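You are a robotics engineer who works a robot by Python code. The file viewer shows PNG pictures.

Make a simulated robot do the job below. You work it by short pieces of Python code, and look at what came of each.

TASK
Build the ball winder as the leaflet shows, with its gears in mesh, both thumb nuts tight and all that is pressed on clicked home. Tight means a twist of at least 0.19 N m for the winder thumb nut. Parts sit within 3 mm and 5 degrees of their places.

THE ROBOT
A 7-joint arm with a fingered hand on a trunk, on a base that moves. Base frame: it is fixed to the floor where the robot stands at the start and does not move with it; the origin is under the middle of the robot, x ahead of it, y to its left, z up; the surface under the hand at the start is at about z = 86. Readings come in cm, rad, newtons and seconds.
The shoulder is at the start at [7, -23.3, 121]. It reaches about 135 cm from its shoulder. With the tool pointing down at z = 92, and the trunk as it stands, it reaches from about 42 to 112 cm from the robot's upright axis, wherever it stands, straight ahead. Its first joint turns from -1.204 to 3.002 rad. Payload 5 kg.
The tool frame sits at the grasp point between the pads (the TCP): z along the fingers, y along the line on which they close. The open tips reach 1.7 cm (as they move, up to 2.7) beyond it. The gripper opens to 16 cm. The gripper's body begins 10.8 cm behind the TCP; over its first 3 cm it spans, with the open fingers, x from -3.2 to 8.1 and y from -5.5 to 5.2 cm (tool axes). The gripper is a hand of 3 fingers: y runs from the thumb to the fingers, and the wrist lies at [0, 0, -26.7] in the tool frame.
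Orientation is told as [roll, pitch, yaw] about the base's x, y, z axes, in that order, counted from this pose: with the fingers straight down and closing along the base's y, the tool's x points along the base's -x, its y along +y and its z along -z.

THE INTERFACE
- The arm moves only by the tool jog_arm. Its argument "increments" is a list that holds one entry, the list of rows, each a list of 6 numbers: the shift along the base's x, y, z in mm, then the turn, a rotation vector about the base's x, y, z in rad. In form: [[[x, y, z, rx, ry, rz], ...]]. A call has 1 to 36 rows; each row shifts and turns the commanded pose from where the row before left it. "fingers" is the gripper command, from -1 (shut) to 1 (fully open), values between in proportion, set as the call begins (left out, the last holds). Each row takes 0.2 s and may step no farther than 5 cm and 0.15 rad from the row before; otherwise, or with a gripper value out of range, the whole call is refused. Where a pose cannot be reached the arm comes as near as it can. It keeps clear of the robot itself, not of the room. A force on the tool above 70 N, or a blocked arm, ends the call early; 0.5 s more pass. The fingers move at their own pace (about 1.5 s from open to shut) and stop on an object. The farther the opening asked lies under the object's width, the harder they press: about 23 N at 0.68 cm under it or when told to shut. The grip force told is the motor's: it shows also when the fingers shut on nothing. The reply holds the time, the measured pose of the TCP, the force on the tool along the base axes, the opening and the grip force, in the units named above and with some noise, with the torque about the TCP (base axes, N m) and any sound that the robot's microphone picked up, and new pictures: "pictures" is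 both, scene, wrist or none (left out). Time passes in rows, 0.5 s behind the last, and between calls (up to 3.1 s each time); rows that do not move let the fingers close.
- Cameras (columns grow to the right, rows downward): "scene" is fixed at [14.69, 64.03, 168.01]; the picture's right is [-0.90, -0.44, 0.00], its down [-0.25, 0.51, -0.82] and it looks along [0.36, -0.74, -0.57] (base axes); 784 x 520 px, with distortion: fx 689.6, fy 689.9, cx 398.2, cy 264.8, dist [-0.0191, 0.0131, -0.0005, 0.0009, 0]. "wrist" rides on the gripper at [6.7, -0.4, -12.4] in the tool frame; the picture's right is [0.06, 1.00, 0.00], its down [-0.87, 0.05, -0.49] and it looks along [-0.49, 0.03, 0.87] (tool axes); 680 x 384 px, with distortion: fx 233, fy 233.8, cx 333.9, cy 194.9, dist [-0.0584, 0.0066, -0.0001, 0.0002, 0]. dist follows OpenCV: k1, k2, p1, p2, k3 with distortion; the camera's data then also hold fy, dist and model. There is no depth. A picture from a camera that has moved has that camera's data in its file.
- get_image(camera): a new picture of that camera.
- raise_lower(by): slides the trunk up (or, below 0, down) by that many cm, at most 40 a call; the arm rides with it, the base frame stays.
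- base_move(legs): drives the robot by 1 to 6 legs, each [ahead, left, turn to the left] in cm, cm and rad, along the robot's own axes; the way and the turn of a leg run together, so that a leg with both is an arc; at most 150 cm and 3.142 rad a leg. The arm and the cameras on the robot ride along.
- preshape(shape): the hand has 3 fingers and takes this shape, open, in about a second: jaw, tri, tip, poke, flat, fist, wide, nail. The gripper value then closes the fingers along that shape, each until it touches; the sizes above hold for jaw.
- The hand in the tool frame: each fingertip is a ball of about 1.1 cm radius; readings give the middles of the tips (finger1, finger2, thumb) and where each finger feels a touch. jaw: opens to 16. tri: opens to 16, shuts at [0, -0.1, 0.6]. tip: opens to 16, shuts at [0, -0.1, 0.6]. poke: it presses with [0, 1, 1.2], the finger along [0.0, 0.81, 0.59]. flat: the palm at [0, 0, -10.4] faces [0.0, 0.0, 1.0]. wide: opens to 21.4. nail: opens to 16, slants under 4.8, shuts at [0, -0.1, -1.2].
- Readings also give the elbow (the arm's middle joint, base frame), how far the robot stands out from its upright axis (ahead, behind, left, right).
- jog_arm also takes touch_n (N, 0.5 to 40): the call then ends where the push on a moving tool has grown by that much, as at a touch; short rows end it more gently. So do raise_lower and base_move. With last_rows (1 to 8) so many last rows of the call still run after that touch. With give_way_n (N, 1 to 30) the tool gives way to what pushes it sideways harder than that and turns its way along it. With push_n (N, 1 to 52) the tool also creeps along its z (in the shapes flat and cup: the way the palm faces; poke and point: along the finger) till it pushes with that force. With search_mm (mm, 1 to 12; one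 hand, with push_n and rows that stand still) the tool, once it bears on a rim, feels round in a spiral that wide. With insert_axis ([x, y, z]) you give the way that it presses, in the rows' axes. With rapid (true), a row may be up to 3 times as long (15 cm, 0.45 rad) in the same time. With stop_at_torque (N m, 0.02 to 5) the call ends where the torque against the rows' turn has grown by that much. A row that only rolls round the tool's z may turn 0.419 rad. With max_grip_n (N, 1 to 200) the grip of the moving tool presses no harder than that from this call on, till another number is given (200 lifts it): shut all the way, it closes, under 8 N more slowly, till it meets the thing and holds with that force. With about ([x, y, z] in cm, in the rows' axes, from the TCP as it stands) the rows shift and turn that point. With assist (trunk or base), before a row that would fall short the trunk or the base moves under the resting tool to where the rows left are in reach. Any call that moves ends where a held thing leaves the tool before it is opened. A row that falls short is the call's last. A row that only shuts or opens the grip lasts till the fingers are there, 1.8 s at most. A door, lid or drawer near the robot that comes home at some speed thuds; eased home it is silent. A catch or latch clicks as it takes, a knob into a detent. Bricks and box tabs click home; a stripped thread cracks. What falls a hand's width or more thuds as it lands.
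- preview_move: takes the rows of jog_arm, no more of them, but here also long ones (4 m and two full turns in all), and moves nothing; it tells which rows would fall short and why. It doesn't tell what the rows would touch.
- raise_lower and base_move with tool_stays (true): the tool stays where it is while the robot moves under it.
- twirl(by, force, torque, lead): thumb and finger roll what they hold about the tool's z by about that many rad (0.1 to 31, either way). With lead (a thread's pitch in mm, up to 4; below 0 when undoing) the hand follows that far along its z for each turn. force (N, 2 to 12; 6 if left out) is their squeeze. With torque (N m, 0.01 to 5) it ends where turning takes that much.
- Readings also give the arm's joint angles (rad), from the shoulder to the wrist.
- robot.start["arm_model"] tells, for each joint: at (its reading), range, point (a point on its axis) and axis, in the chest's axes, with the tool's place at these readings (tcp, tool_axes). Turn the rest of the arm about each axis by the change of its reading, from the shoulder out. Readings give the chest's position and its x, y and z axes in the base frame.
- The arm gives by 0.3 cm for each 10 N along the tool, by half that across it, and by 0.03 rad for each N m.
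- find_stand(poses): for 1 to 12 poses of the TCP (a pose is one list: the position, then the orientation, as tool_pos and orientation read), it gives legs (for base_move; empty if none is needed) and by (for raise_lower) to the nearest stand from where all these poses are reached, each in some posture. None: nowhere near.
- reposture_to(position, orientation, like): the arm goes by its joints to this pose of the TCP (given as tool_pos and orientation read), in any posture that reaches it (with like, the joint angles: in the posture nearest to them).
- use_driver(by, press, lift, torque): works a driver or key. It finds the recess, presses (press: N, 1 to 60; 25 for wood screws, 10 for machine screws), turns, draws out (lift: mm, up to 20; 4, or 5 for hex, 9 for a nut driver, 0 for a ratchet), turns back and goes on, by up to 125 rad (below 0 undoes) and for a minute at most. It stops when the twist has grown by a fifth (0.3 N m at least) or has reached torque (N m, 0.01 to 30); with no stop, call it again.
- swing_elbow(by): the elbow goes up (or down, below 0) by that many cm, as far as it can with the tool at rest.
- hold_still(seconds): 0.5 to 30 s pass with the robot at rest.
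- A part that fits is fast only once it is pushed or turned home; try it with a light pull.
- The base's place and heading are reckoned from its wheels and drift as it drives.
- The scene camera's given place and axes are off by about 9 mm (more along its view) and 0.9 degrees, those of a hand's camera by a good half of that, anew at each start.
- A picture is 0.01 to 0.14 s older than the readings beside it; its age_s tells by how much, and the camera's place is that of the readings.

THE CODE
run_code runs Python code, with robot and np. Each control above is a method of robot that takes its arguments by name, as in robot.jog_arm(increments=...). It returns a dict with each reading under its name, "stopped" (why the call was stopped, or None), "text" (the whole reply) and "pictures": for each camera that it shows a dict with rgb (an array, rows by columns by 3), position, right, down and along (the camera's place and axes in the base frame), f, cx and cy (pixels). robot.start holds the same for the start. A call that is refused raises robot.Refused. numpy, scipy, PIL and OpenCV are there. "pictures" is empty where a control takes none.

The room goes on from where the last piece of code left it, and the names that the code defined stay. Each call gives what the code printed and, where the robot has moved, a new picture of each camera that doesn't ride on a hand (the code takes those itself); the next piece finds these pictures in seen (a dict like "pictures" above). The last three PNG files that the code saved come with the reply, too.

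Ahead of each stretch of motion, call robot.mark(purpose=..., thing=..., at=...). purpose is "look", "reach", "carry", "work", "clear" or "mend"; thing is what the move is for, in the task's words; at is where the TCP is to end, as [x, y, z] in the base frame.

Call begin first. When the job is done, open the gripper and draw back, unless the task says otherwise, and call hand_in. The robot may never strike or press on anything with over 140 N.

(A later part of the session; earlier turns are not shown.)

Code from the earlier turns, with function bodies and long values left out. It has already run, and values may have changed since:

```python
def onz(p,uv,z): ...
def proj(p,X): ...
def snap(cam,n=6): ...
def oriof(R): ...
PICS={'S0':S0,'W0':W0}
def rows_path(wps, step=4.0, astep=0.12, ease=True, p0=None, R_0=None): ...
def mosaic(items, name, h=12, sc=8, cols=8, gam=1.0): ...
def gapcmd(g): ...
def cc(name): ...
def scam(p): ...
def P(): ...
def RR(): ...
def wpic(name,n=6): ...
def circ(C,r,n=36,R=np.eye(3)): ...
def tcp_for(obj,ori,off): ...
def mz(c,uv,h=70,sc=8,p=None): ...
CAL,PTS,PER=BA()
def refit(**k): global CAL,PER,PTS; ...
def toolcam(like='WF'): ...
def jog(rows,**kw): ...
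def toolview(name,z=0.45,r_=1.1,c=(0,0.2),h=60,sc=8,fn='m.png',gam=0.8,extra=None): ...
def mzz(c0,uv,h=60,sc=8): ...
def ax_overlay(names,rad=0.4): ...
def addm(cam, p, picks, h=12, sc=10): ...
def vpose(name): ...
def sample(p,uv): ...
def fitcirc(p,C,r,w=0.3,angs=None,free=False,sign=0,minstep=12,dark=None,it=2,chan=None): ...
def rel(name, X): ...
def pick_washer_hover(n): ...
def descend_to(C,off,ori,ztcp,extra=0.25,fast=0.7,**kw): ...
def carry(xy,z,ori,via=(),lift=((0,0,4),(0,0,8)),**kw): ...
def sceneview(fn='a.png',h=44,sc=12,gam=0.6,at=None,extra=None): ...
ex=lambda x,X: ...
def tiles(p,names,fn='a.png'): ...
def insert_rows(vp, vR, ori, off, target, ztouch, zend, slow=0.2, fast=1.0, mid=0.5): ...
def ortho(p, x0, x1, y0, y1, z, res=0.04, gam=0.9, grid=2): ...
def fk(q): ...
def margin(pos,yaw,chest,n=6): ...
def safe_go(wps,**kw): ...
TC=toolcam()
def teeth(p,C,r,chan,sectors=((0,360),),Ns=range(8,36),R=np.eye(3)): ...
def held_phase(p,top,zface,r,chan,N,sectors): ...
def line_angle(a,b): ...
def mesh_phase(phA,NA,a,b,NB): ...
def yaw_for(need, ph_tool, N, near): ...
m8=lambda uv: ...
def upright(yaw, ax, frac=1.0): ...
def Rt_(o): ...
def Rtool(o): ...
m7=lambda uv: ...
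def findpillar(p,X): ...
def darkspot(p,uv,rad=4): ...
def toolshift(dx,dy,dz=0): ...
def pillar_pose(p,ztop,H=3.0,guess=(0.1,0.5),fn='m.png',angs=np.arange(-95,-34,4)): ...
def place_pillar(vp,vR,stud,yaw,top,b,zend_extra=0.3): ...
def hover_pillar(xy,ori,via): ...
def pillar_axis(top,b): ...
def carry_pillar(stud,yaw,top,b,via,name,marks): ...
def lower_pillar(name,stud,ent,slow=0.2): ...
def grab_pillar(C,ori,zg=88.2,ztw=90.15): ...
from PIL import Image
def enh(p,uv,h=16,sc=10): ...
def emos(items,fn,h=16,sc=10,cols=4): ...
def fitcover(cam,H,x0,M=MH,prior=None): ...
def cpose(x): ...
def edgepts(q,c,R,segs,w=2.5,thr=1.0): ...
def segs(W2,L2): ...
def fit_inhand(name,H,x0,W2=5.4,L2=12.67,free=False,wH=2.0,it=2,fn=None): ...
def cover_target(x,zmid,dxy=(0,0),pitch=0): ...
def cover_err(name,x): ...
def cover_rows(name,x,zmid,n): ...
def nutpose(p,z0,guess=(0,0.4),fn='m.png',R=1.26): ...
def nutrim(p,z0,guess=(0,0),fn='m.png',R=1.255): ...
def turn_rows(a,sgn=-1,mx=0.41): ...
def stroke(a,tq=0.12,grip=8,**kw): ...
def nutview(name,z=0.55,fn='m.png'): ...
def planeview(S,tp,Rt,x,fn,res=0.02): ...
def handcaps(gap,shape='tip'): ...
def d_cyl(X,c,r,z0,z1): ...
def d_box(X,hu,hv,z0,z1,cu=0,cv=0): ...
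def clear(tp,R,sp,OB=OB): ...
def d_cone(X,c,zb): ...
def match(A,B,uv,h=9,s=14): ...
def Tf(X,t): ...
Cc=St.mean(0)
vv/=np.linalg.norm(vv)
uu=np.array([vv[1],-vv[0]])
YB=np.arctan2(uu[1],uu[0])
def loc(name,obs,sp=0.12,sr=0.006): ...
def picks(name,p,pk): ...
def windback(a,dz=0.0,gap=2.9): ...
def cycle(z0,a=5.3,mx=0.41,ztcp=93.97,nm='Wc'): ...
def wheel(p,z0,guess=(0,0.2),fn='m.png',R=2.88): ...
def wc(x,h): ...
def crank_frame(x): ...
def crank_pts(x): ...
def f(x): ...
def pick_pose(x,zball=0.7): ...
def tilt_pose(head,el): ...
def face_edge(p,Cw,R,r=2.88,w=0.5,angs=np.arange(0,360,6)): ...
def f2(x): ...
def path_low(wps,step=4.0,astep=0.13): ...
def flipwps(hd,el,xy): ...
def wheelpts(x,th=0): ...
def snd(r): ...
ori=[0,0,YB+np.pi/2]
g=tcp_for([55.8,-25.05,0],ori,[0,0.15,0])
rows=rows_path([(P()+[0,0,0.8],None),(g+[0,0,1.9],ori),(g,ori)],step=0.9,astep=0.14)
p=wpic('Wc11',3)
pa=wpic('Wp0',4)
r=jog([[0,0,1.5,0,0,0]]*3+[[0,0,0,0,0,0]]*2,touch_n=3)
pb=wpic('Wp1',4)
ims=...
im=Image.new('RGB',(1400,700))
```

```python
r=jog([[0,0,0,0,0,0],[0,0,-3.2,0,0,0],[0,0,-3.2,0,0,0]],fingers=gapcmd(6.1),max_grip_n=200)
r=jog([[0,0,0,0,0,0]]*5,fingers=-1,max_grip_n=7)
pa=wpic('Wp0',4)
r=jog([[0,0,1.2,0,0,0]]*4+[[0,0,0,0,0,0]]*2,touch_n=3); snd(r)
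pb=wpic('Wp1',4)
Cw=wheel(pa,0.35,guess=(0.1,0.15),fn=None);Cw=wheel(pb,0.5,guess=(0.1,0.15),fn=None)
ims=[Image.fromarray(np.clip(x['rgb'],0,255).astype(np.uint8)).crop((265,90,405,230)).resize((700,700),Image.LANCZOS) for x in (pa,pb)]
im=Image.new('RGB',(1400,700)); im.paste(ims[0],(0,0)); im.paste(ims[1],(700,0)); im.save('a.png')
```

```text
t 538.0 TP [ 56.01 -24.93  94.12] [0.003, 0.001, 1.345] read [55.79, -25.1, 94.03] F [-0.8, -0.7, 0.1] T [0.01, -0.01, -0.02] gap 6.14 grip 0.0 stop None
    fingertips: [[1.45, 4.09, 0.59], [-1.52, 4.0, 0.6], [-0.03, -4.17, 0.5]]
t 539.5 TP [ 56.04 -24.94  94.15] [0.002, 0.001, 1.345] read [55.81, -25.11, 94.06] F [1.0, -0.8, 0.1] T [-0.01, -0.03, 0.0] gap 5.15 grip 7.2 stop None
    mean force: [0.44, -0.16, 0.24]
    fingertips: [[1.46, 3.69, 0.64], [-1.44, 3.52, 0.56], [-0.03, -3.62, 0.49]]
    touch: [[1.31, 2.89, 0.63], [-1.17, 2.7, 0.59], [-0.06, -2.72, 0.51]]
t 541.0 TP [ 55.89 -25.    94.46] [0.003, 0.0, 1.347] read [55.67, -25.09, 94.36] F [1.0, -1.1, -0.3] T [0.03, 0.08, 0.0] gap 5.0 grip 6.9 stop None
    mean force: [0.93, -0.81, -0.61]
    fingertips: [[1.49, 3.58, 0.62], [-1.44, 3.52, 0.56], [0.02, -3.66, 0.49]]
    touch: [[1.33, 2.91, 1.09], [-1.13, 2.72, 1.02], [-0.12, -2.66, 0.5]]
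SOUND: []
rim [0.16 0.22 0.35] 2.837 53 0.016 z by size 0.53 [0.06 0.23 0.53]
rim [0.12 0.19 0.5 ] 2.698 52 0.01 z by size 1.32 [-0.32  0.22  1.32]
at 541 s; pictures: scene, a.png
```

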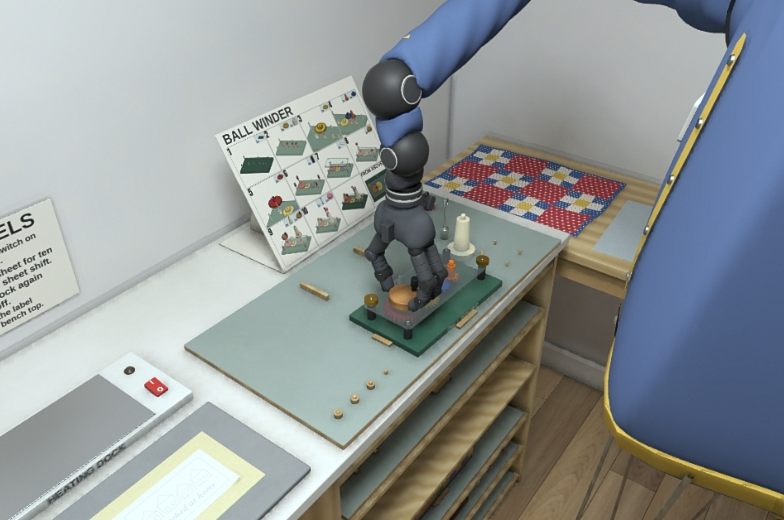

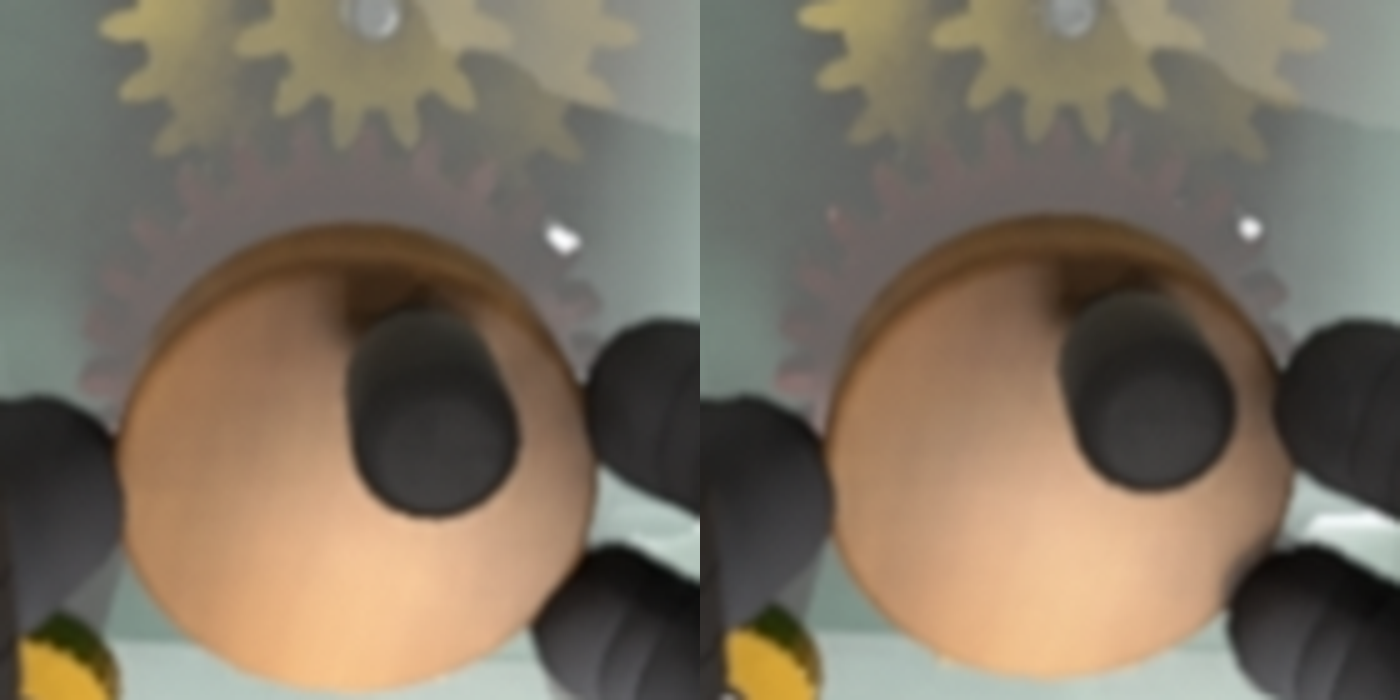

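```python
a=np.radians(15); c=RR()@np.array([0.1,0.2,0])
r=jog([[0,0,-1.2,0,0,a/3]]*2+[[0,0,0,0,0,a/3]],about=[float(c[0]),float(c[1]),0.0],stop_at_torque=0.15); snd(r)
pc=wpic('Wp2',4)
ims=[Image.fromarray(np.clip(x['rgb'],0,255).astype(np.uint8)).crop((235,10,435,230)).resize((700,770),Image.LANCZOS) for x in (pb,pc)]
im=Image.new('RGB',(1400,770)); im.paste(ims[0],(0,0)); im.paste(ims[1].rotate(np.degrees(oriof(pc['Rt'])[2]-oriof(pb['Rt'])[2])*0,center=(350,590)),(700,0)); im.save('a.png')
ia=ortho(pb,50,60,-37,-21,90.3,res=0.02); ib=ortho(pc,50,60,-37,-21,90.3,res=0.02)
im=Image.new('RGB',(800,1000)); im.paste(ia,(0,0)); im.paste(ib,(0,500)); im.save('b.png')
```

```text
t 541.9 TP [ 55.83 -24.83  94.43] [0.006, -0.002, 1.603] read [55.74, -24.86, 94.3] F [0.5, 0.6, 3.4] T [-0.01, 0.07, -0.12] gap 4.96 grip 7.2 stop None
    fingertips: [[1.48, 3.62, 0.49], [-1.5, 3.38, 0.59], [0.02, -3.66, 0.49]]
    touch: [[1.24, 2.86, 0.97], [-1.29, 2.71, 0.99], [0.11, -2.6, 0.61]]
SOUND: []
at 542 s; pictures: scene, a.png, b.png
```

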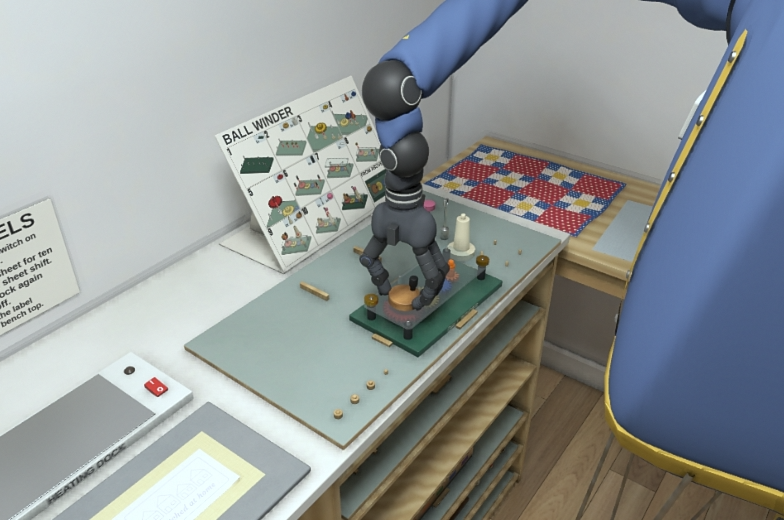

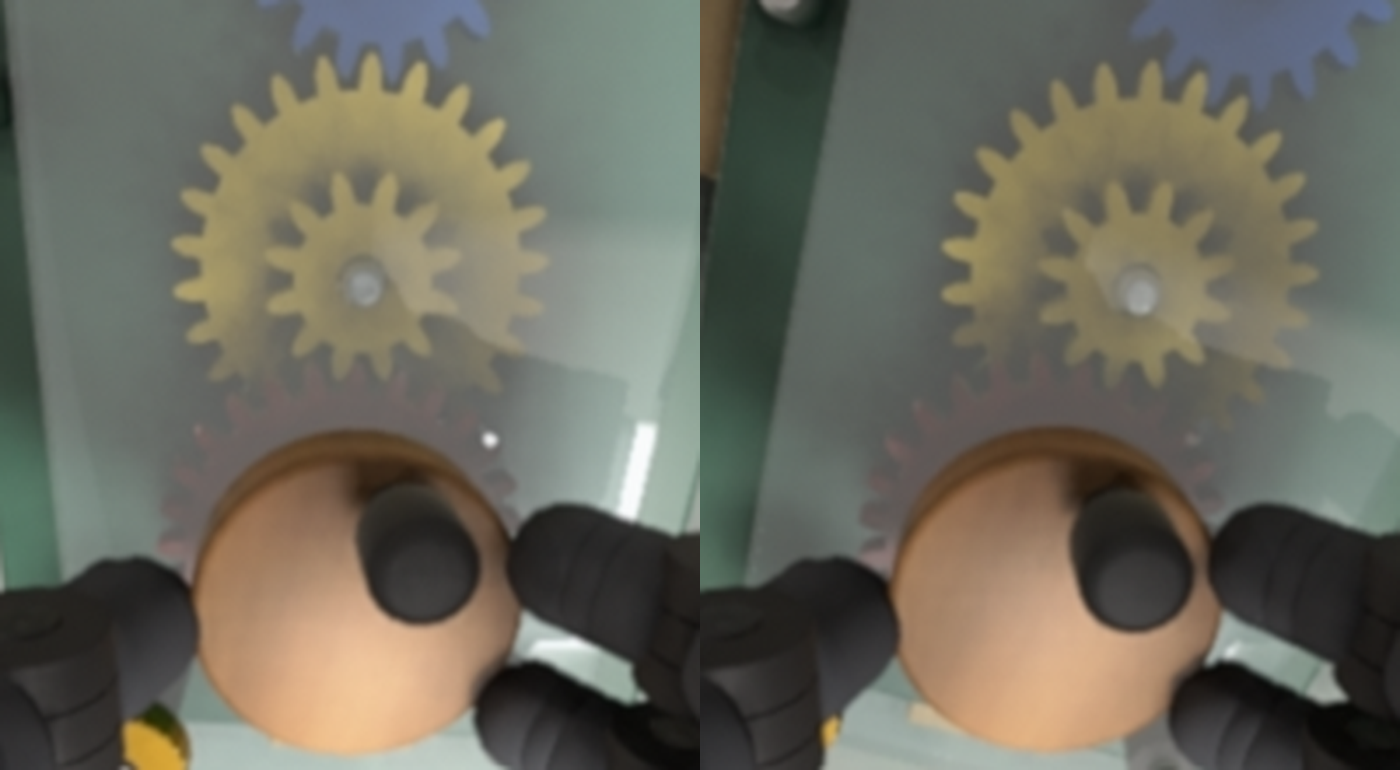

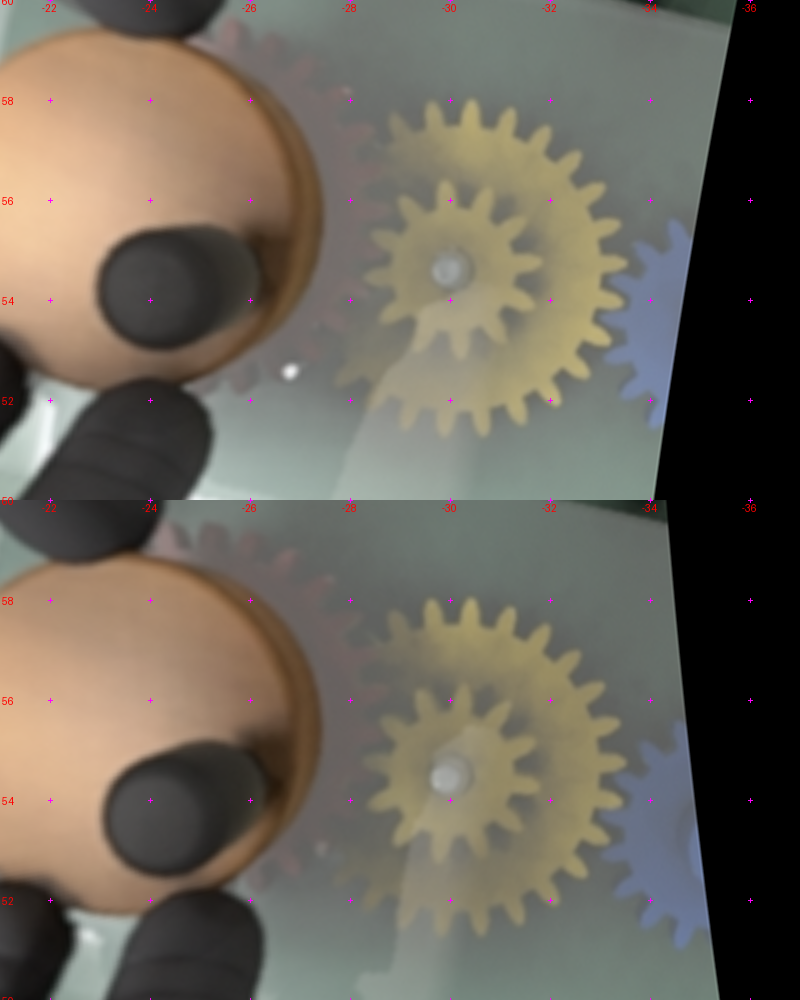

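```python
oriC=[0,0,np.radians(115)]; Cn=np.array([54.8,-51.0,88.9])
g=tcp_for(Cn,oriC,[0,0.2,0]); 
# check the cone's place with the scene camera first
S=scam(snap('scene',6))
mosaic([(S,proj(S,[57,-53,92])[0],'s',np.vstack([proj(S,circ(Cn,2.88,24)),proj(S,circ(Cn+[0,0,7],1.26,12)),proj(S,circ(np.array([60.2,-54.7,89.4]),0.85,8)),proj(S,[[60.2,-54.7,97.2]])]))],'b.png',h=42,sc=11,gam=0.8)
robot.mark(purpose='clear',thing='crank',at=[55.8,-25.5,98.0])
r=jog([[0,0,0,0,0,0],[0,0,6,0,0,0]],fingers=gapcmd(6.0),max_grip_n=200)
robot.mark(purpose='reach',thing='cone',at=[float(g[0]),float(g[1]),90.8])
r=safe_go([(P()+[0,-0.5,3.5],None),(np.array([55.2,-42,100.2]),[0,0,np.radians(108)]),(np.array([g[0],g[1]+0.8,99.6]),oriC),(np.array([g[0],g[1],98.0]),oriC)],step=4.0)
p=wpic('Wh')
Image.fromarray(np.clip(p['rgb'],0,255).astype(np.uint8)).resize((1360,768),Image.LANCZOS).save('a.png')
```

```text
t 543.4 TP [ 55.9  -24.89  95.08] [0.003, -0.001, 1.605] read [55.69, -24.94, 94.93] F [0.6, -0.7, 0.3] T [-0.02, 0.0, 0.01] gap 5.89 grip 0.1 stop None
    fingertips: [[1.45, 4.13, 0.65], [-1.5, 3.98, 0.63], [-0.03, -4.17, 0.44]]
t 545.8 TP [ 54.89 -50.99  97.82] [-0.005, 0.004, 2.007] read [54.94, -51.04, 97.75] F [0.4, 0.8, -0.9] T [-0.03, -0.01, 0.02] gap 5.92 grip 0.1 stop None
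    fingertips: [[1.45, 4.13, 0.65], [-1.5, 4.13, 0.56], [-0.03, -4.17, 0.44]]
at 546 s; pictures: scene, b.png, a.png
```

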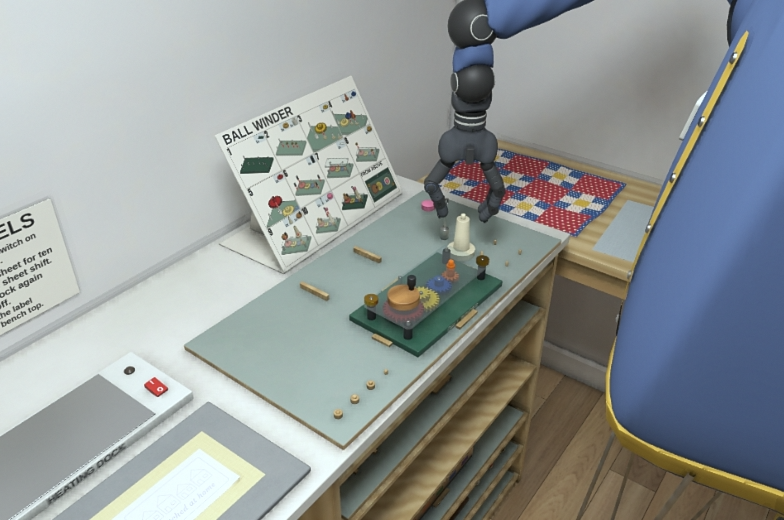

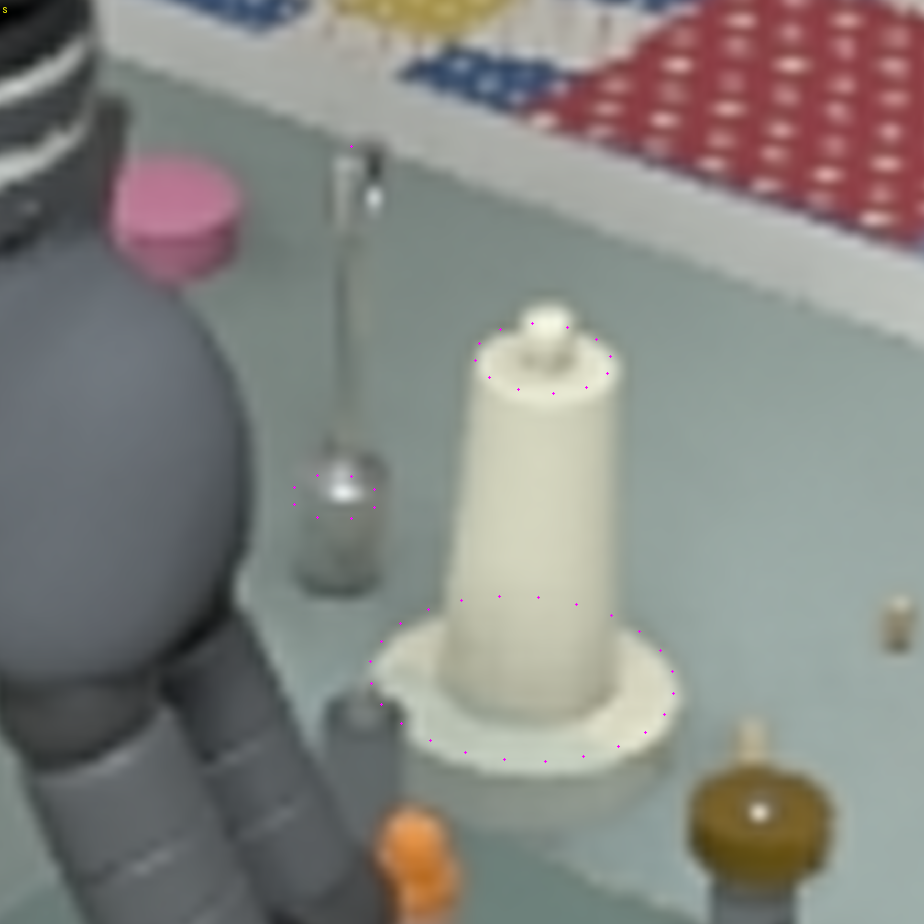

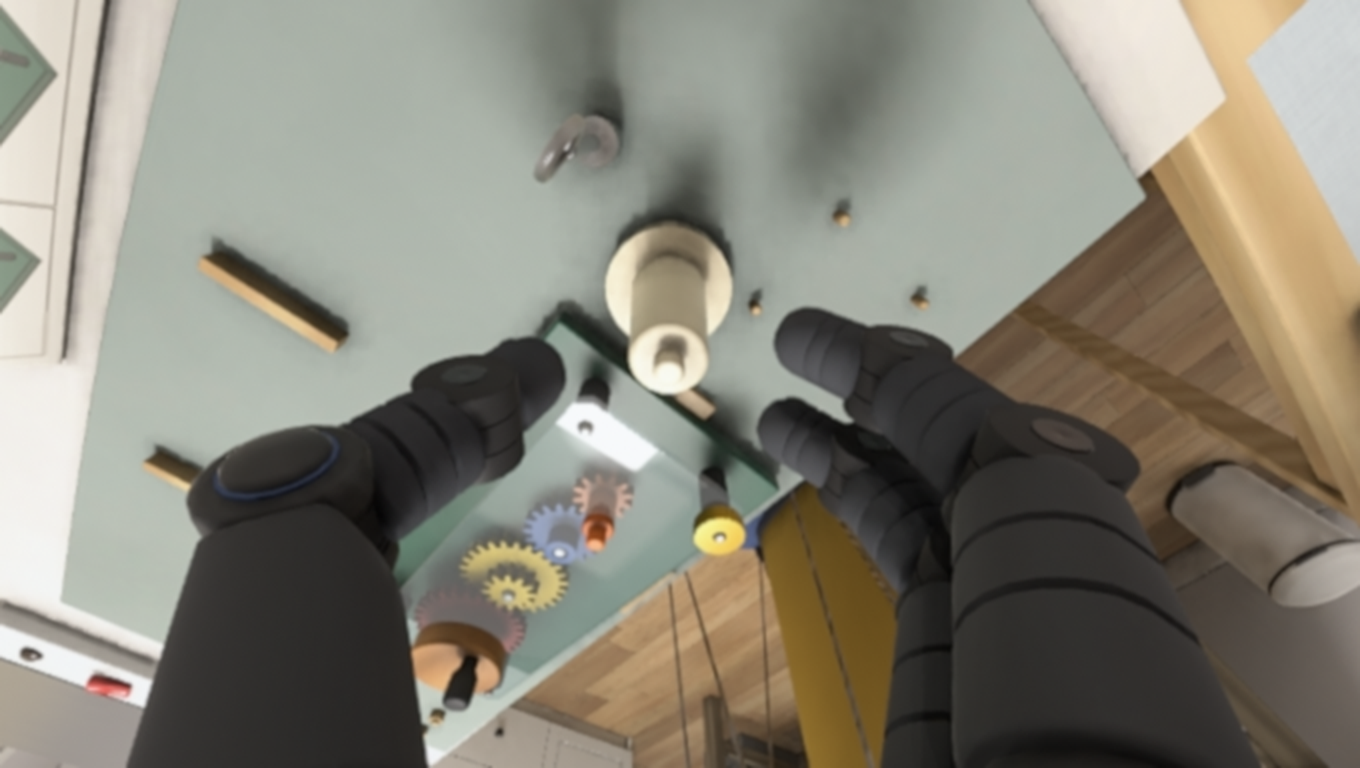

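```python
p=cc('Wh')
Cf,rf,pf,ef=fitcirc(p,[54.8,-51.1,88.9],2.88,free=True,w=0.4,minstep=15,chan=(1,0,0),sign=-1,it=3,angs=np.radians(np.arange(295-115,295+116,4)))
Ct,rt,pt,et=fitcirc(p,[54.8,-51.1,95.9],1.26,free=True,w=0.3,minstep=15,chan=(1,0,0),sign=-1,it=3,angs=np.radians(np.arange(115-75,115+76,4)))
print(Cf,rf,ef,Ct,rt,et)
mosaic([(p,proj(p,Cf+[0,0,3])[0],'cone',np.vstack([proj(p,circ(Cf,rf,36)),proj(p,circ(Ct,rt,24)),proj(p,circ(Cf,1.6,24)),proj(p,circ(Cf-[0,0,1.65],2.88,36))])),(p,proj(p,[60.2,-54.7,92])[0],'guide')],'a.png',h=50,sc=7,gam=0.9)
tiles(p,['otop','ax2','ax3','sBR','sFR','bBR','bFR','tFR','tBL'] ,'b.png') if all(k in PTS for k in ['bBR','bFR','tFR']) else print(PTS.keys())
```

```text
[ 54.82 -51.16  88.9 ] 2.87802943106058 0.008081184961742371 [ 54.78 -51.11  95.9 ] 1.274465606639094 0.012822599909613097
dict_keys(['ax1', 'ax2', 'ax3', 'ax4', 'gst', 'sBL', 'sFL', 'sFR', 'sBR', 'bBL', 'bBR', 'bFL', 'bFR', 'knob', 'w1', 'w2', 'w3', 'pink', 'blue', 'conetop', 'tBL', 'tFL', 'tBR', 'peg', 'L0', 'L1', 'L2', 'L3', 'L4', 'L5', 'L6', 'L8', 'L9', 'L10', 'L11', 'L12', 'L14', 'L15', 'L18', 'L20', 'otop', 'rtop'])
at 546 s; pictures: a.png
```

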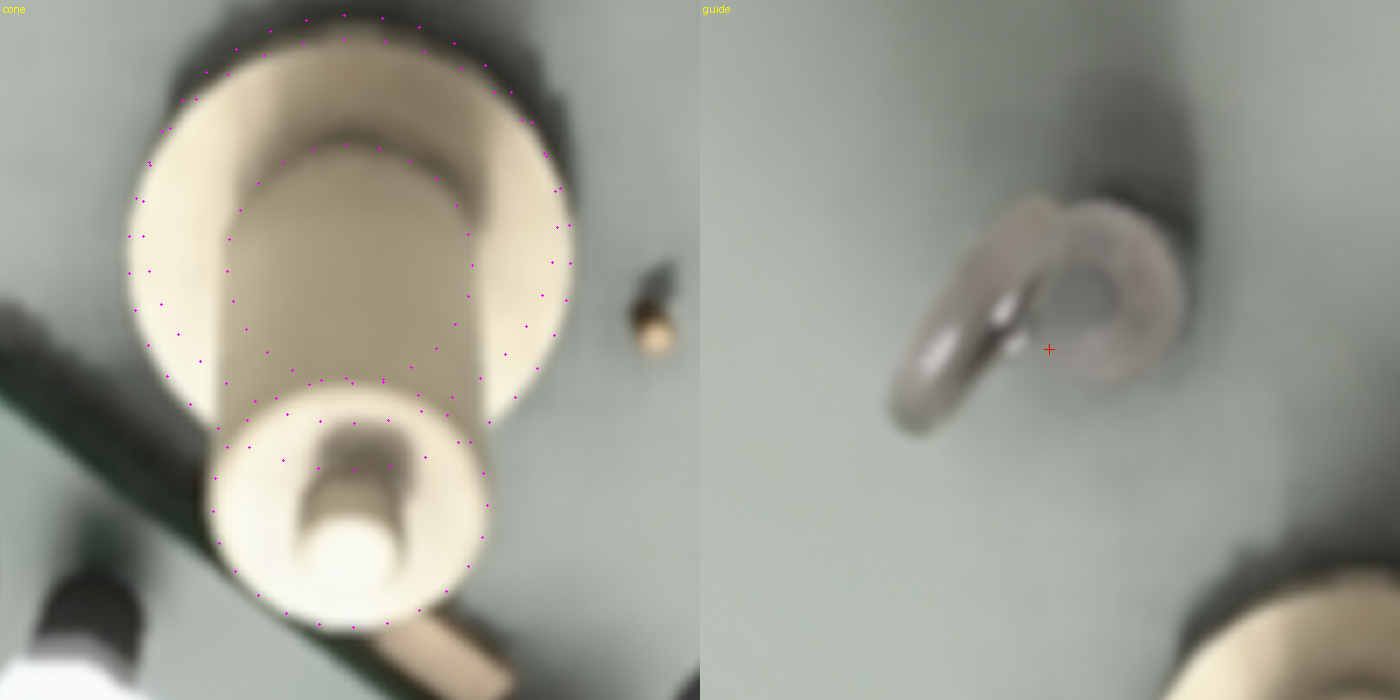

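```python
uv0=proj(p,[60.2,-54.7,92])[0]
f_=lambda x,y: uv0+(np.array([x-700,y])-350)/7
for z in (96.0,96.4):
    e1=onz(p,f_(1040,225),z); e2=onz(p,f_(918,405),z); print(z,e1,e2,(e1+e2)/2,np.degrees(np.arctan2(*(e2-e1)[[1,0]])),np.linalg.norm(e2-e1))
for z in (89.4,89.8): print(onz(p,f_(1095,292),z))
print('v dir',np.degrees(YB)+90)
```

```text
96.0 [ 60.09 -55.94  96.  ] [ 60.43 -54.38  96.  ] [ 60.26 -55.16  96.  ] 77.94968450349516 1.6009262788267429
96.4 [ 60.03 -55.97  96.4 ] [ 60.35 -54.45  96.4 ] [ 60.19 -55.21  96.4 ] 77.9496845034951 1.553636543393595
[ 60.33 -55.15  89.4 ]
[ 60.28 -55.18  89.8 ]
v dir 76.91281048491595
at 546 s; pictures: none, as the robot has not moved
```

```python
Gd=np.array([60.3,-55.17])
OB2={'cover':lambda X:d_box(X,5.45,12.7,91.4,91.9),'base':lambda X:d_box(X,8.0,14.5,87.2,88.6),
     'sBR':lambda X:d_cyl(X,PTS['sBR'],0.75,88.6,93.3),'nutFR':lambda X:d_cyl(X,PTS['sFR'],1.45,88.6,93.3),
     'guide':lambda X:d_cyl(X,Gd,1.0,87.2,97.3),'cone':lambda X:d_cyl(X,[54.8,-51.14],1.65,88.9,96.8)}
for k in ('bBL','bBR','bFL','bFR','sBR','sFR'): print(k,((PTS[k][:2]-Cc)@uu).round(2),((PTS[k][:2]-Cc)@vv).round(2))
g=tcp_for([54.8,-51.14,90.9],oriC,[0,0.29,0])
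for gap in (5.9,4.6,2.6): print(gap,{k:round(v,2) for k,v in clear(g,oriC,handcaps(gap),OB2).items()})
```

```text
bBL 7.93 13.45
bBR 7.83 -13.39
bFL -7.95 13.45
bFR -7.89 -13.43
sBR 4.2 -11.47
sFR -4.2 -11.49
5.9 {'cover': 2.63, 'base': 0.92, 'sBR': 3.48, 'nutFR': 6.8, 'guide': 3.58, 'cone': 1.39}
4.6 {'cover': 2.42, 'base': 1.1, 'sBR': 3.3, 'nutFR': 6.66, 'guide': 3.4, 'cone': 0.79}
2.6 {'cover': 2.31, 'base': 1.51, 'sBR': 3.18, 'nutFR': 6.54, 'guide': 3.24, 'cone': -0.11}
at 546 s; pictures: none, as the robot has not moved
```

```python
r=descend_to([54.8,-51.14],[0,0.29],oriC,90.95,extra=0.0,fast=1.4,fingers=gapcmd(4.5))
p=wpic('Wk0',3)
q=dict(TC); q['rgb']=p['rgb']
Ct,rt,pt,et=fitcirc(q,[0,0.29,90.95-95.9],1.27,free=True,w=0.3,minstep=10,chan=(1,0,0),sign=-1,it=3,angs=np.radians(np.arange(105,256,4)))
Cf,rf,pf,ef=fitcirc(q,[0,0.29,2.05],2.88,free=True,w=0.35,minstep=10,chan=(1,0,0),sign=-1,it=3,angs=np.radians(np.arange(-70,71,4)))
print(Ct,rt,et,Cf,rf,ef)
mosaic([(q,proj(q,[0,0,-1.5])[0],'cone',np.vstack([proj(q,circ(Cf,rf,36)),proj(q,circ(Ct,rt,24))]))],'a.png',h=110,sc=4,gam=0.9)
```

```text
t 547.5 TP [ 55.1  -51.03  90.86] [0.004, 0.003, 2.008] read [54.9, -51.1, 90.94] F [-0.4, 0.5, -0.2] T [-0.02, -0.03, -0.01] gap 4.54 grip 0.0 stop None
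    fingertips: [[1.52, 3.31, 0.64], [-1.5, 3.43, 0.72], [-0.02, -3.39, 0.37]]
[-0.02  0.32 -4.95] 1.2212116853253496 0.012180839988501946 [0.02 0.28 2.05] 2.8501067598409637 0.007295093583973289
at 548 s; pictures: scene, a.png
```

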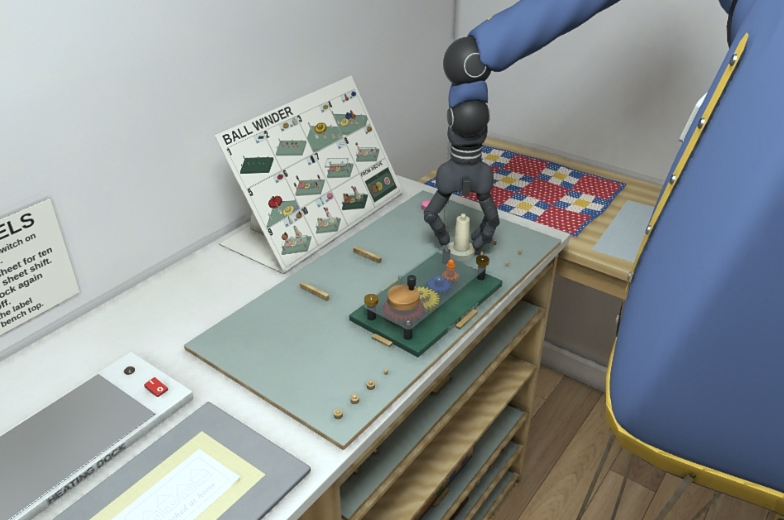

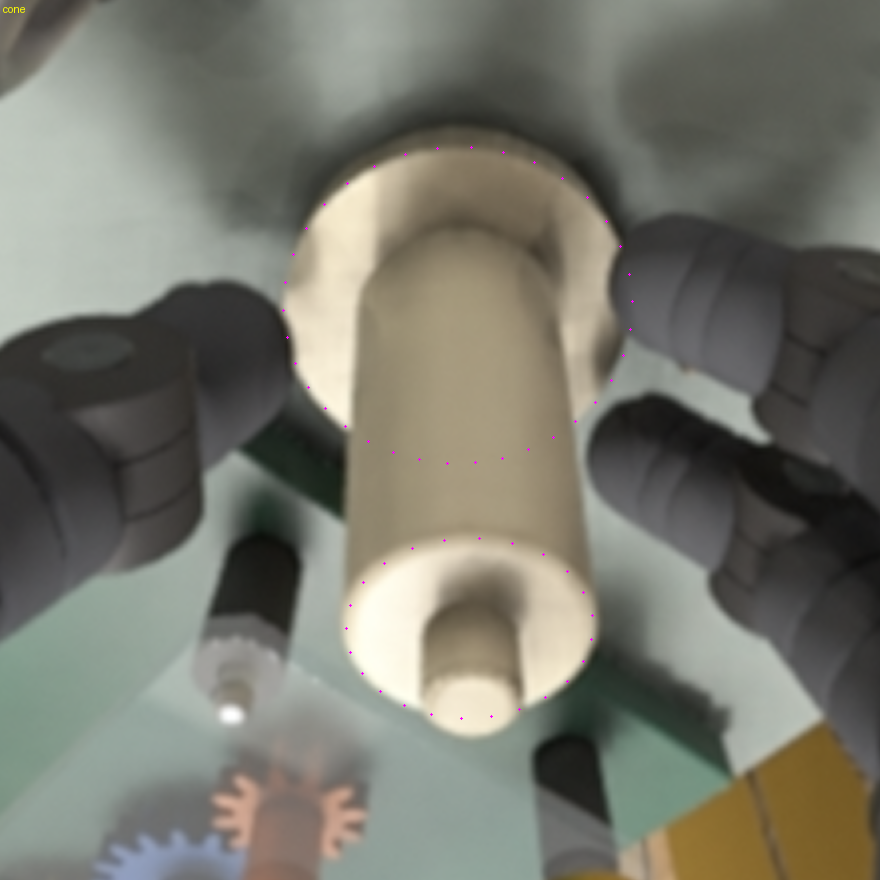

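```python
def conefit(p,zf=2.05,gf=(0,0.29),gt=None,fn='a.png'):
    q=dict(TC); q['rgb']=p['rgb']; gt=gf if gt is None else gt
    Ct,rt,pt,et=fitcirc(q,[*gt,zf-7.0],1.23,free=True,w=0.3,minstep=10,chan=(1,0,0),sign=-1,it=3,angs=np.radians(np.r_[np.arange(-60,61,4),np.arange(100,140,4),np.arange(220,261,4)]))
    Cf,rf,pf,ef=fitcirc(q,[*gf,zf],2.85,free=False,w=0.3,minstep=10,chan=(1,0,0),sign=-1,it=3,angs=np.radians(np.arange(-64,45,3)))
    print('top',Ct.round(3),round(rt,3),round(et,3),'flange',Cf.round(3),round(ef,3),len(pf))
    if fn: mosaic([(q,proj(q,[0,0,-1.5])[0],'cone',np.vstack([proj(q,circ(Cf,2.85,36)),proj(q,circ(Ct,rt,24)),proj(q,pt),proj(q,pf)]))],fn,h=110,sc=4,gam=0.9)
    return Ct,Cf
conefit(p,fn=None)
r=jog([[0,0,0,0,0,0]]*7,fingers=-1,max_grip_n=9)
p=wpic('Wk1',3); conefit(p)
```

```text
top [-0.01  0.32 -4.95] 1.227 0.012 flange [0.02 0.28 2.05] 0.008 37
t 550.1 TP [ 55.11 -51.03  90.91] [0.003, 0.003, 2.008] read [54.91, -51.1, 90.99] F [0.8, -0.2, 0.3] T [-0.03, 0.03, 0.02] gap 2.35 grip 8.2 stop None
    mean force: [-0.03, -0.13, 0.14]
    fingertips: [[1.52, 2.01, 0.56], [-1.46, 2.28, 0.6], [-0.02, -2.39, 0.53]]
    touch: [[0.89, 1.41, 0.56], [-1.04, 1.53, 0.7], [-0.15, -1.39, 0.52]]
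top [ 0.02  0.29 -4.95] 1.217 0.012 flange [0.02 0.27 2.05] 0.012 37
at 550 s; pictures: scene, a.png
```

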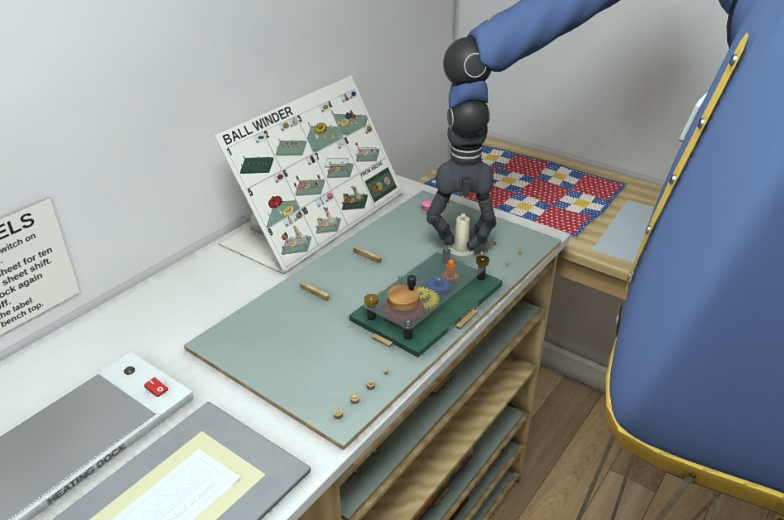

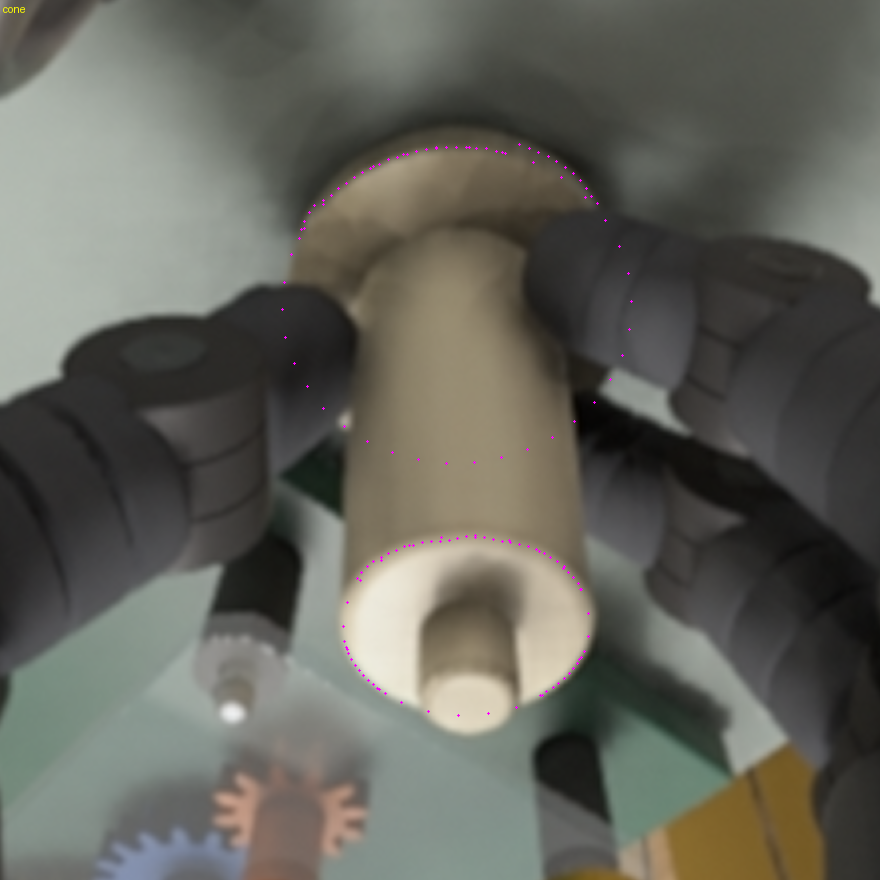

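```python
g=tcp_for(PTS['otop'],oriC,[0.02,0.27,3.7]); print(g)
robot.mark(purpose='carry',thing='cone',at=[float(g[0]),float(g[1]),96.0])
r=safe_go([(P()+[0,0,1.5],None),(P()+[-0.15,0.6,5.5],None),(np.array([54.0,-46.5,98.3]),oriC),(np.array([g[0],g[1],97.9]),oriC)],step=3.0)
p=wpic('Wk2',4); Ct,Cf=conefit(p,fn='m.png')
tiles(p,['ax2','ax3','gst','sBR','sFR','sFL','sBL','bBR','bFR','bFL','bBL','w1','w2','w3','peg','tBL','tFL'])
Image.fromarray(np.clip(p['rgb'],0,255).astype(np.uint8)).resize((1360,768),Image.LANCZOS).save('b.png')
```

```text
[ 52.7  -38.99  96.95]
t 552.1 TP [ 52.63 -39.04  98.22] [-0.002, -0.004, 2.005] read [52.4, -39.06, 98.06] F [-0.8, 0.8, -1.0] T [-0.01, 0.02, -0.03] gap 2.36 grip 9.3 stop None
    fingertips: [[1.52, 2.01, 0.56], [-1.46, 2.28, 0.6], [0.09, -2.29, 0.34]]
    touch: [[0.89, 1.28, 0.58], [-1.05, 1.46, 0.73], [-0.04, -1.41, 0.47]]
top [-0.03  0.34 -4.95] 1.211 0.017 flange [0.31 0.24 2.05] 0.027 33
['ax2', 'ax3', 'gst', 'sBR', 'sFR', 'sFL', 'sBL', 'bBR', 'bFR', 'bFL', 'bBL', 'w1', 'w2', 'w3', 'peg', 'tBL', 'tFL']
at 552 s; pictures: scene, m.png, a.png, b.png
```

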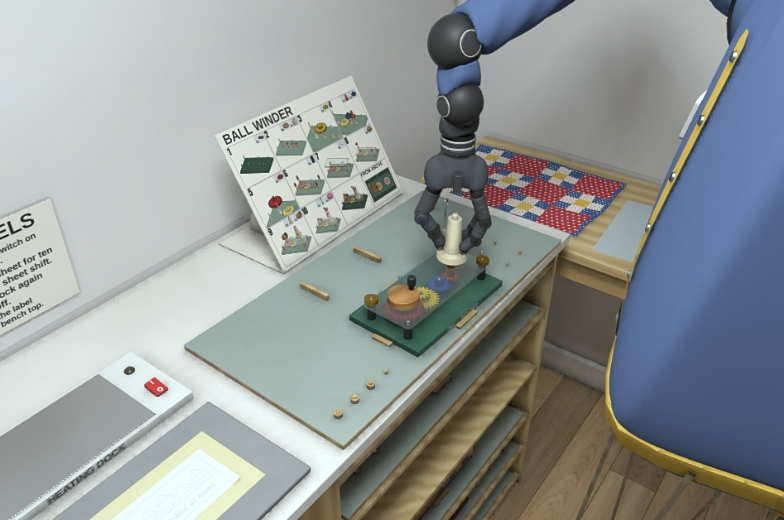

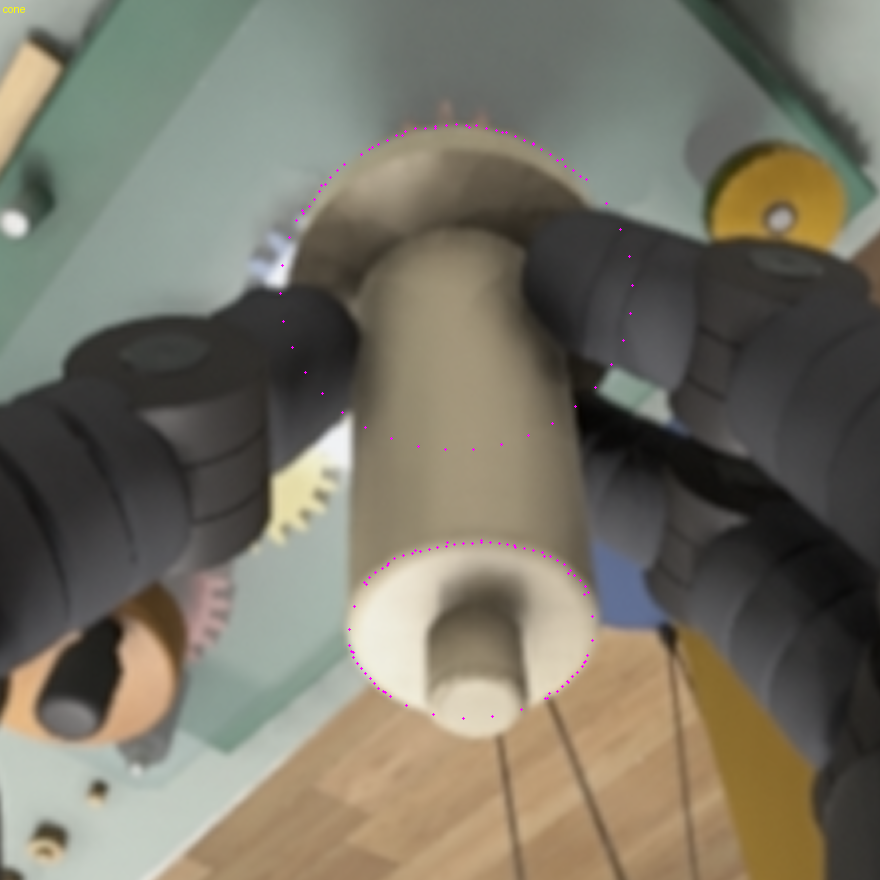

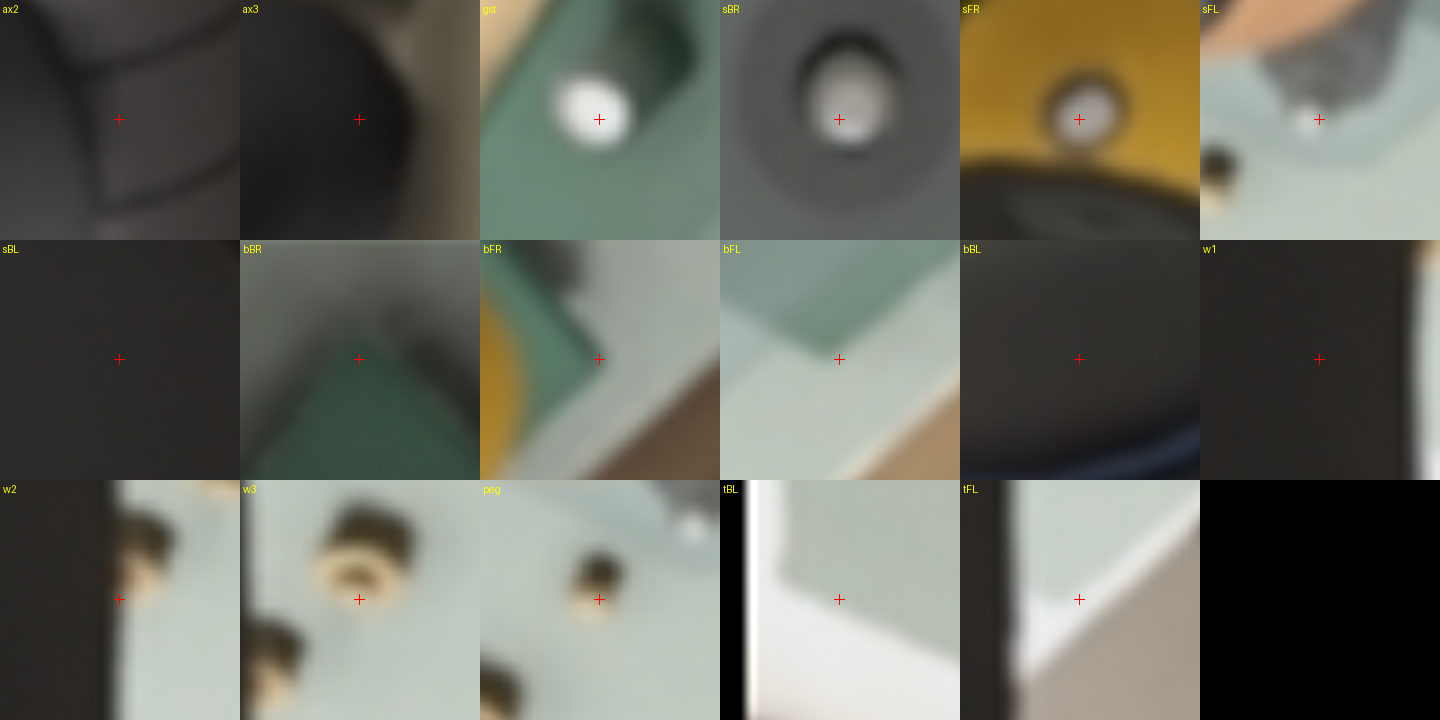

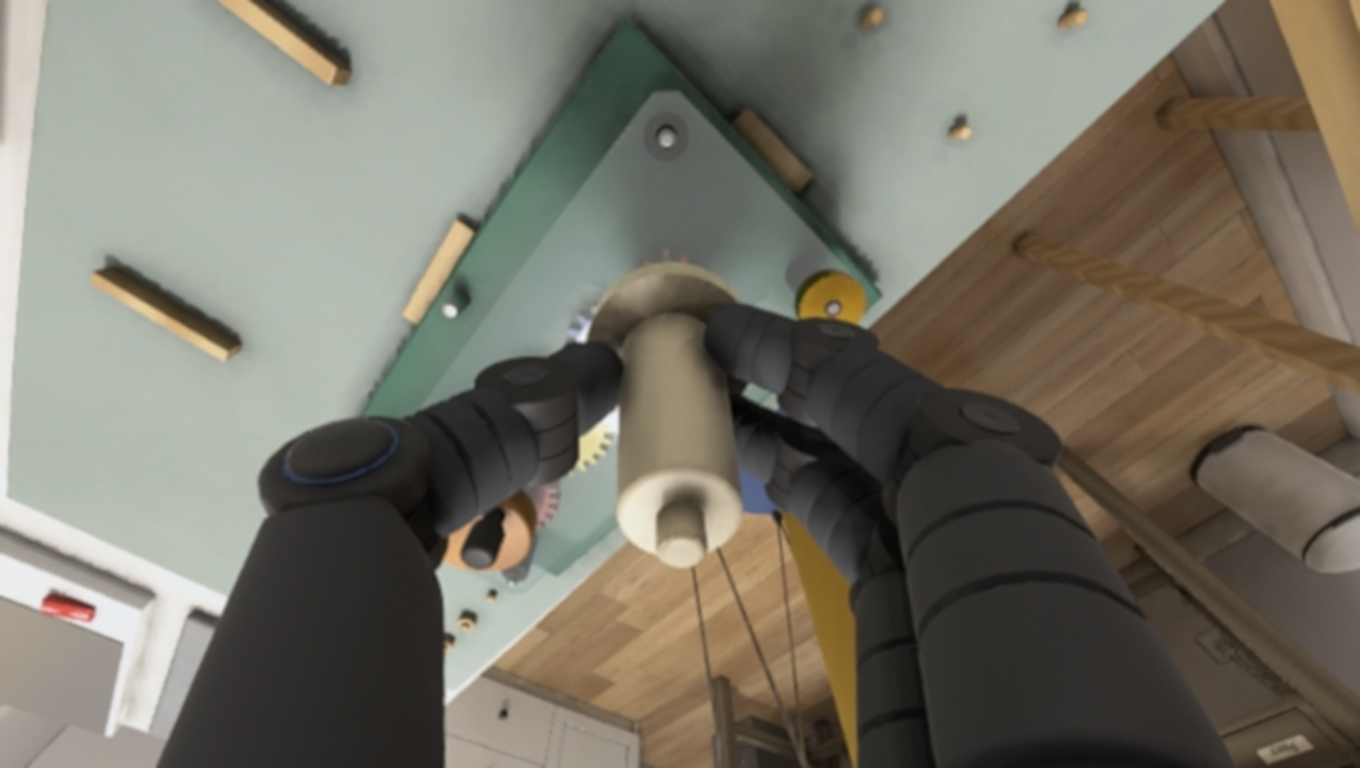

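```python
vp,vR=picks('Wk2',p,{'gst':(-7,-8),'sBR':(12,-12),'sFR':(7,-4),'sFL':(-11,2),'bFR':(9,7),'bFL':(-13,6),'w3':(-5,-5),'peg':(-7,5)})
print('spindle in tool',vR.T@(PTS['otop']-vp),PTS['otop'],PTS['ax4'])
q=dict(TC); q['rgb']=p['rgb']
Cb,rb,pb_,eb=fitcirc(q,[0.03,0.25,3.65],2.85,free=False,w=0.3,minstep=8,chan=(1,0,0),sign=-1,it=3,angs=np.radians(np.arange(-50,45,3))); print('bottom',Cb,eb)
q['rgb']=PICS['Wk1']['rgb']; print(q['rgb'].shape)
```

```text
Wk2 res {'gst': [0.3, -0.0], 'sBR': [-0.5, 0.1], 'sFR': [0.2, 0.4], 'sFL': [0.2, 0.0], 'bFR': [-0.0, -0.4], 'bFL': [0.6, -0.3], 'w3': [-0.6, 0.7], 'peg': [-0.2, -0.3]}
pose [ 52.59 -38.96  98.12] [-0.   -0.    2.01]
spindle in tool [0.1  0.21 4.86] [ 52.46 -39.13  93.25] [ 52.5  -39.13  91.38]
bottom [-0.07  0.24  3.65] 0.008974577050408383
(384, 680, 3)
at 552 s; pictures: none, as the robot has not moved
```

```python
ent=np.array([0.03,0.25,3.7]); tgt=np.array([52.48,-39.13,93.25])
rows=insert_rows(vp,vR,oriC,ent,tgt,96.95,95.6,slow=0.2,fast=0.4,mid=0.25)
r=jog(rows,touch_n=4); snd(r)
p=wpic('Wk3',3); Ct,Cf=conefit(p,fn='m.png')
S=sceneview('b.png',h=45,sc=10,at=np.array([52.5,-39.1,95.5]))
```

```text
shift [ 0.1  -0.04 -1.17]
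t 553.8 TP [ 52.81 -39.12  97.  ] [-0.003, -0.007, 2.007] read [52.59, -39.13, 96.97] F [-0.1, 0.6, 0.0] T [0.02, 0.03, -0.02] gap 2.42 grip 8.9 stop stopped in row 6: the force on the tool changed by as much as was asked; the commanded pose now lies on the row's line, as far along as the tool got
    fingertips: [[1.52, 2.01, 0.56], [-1.46, 2.28, 0.6], [0.09, -2.29, 0.34]]
    touch: [[0.9, 1.33, 0.63], [-1.1, 1.54, 0.63], [-0.07, -1.44, 0.53]]
    stopped in row 6: the force on the tool changed by as much as was asked; the commanded pose now lies on the row's line, as far along as the tool got
SOUND: []
top [-0.11  0.33 -4.95] 1.212 0.016 flange [0.13 0.49 2.05] 0.048 22
at 554 s; pictures: scene, m.png, b.png
```

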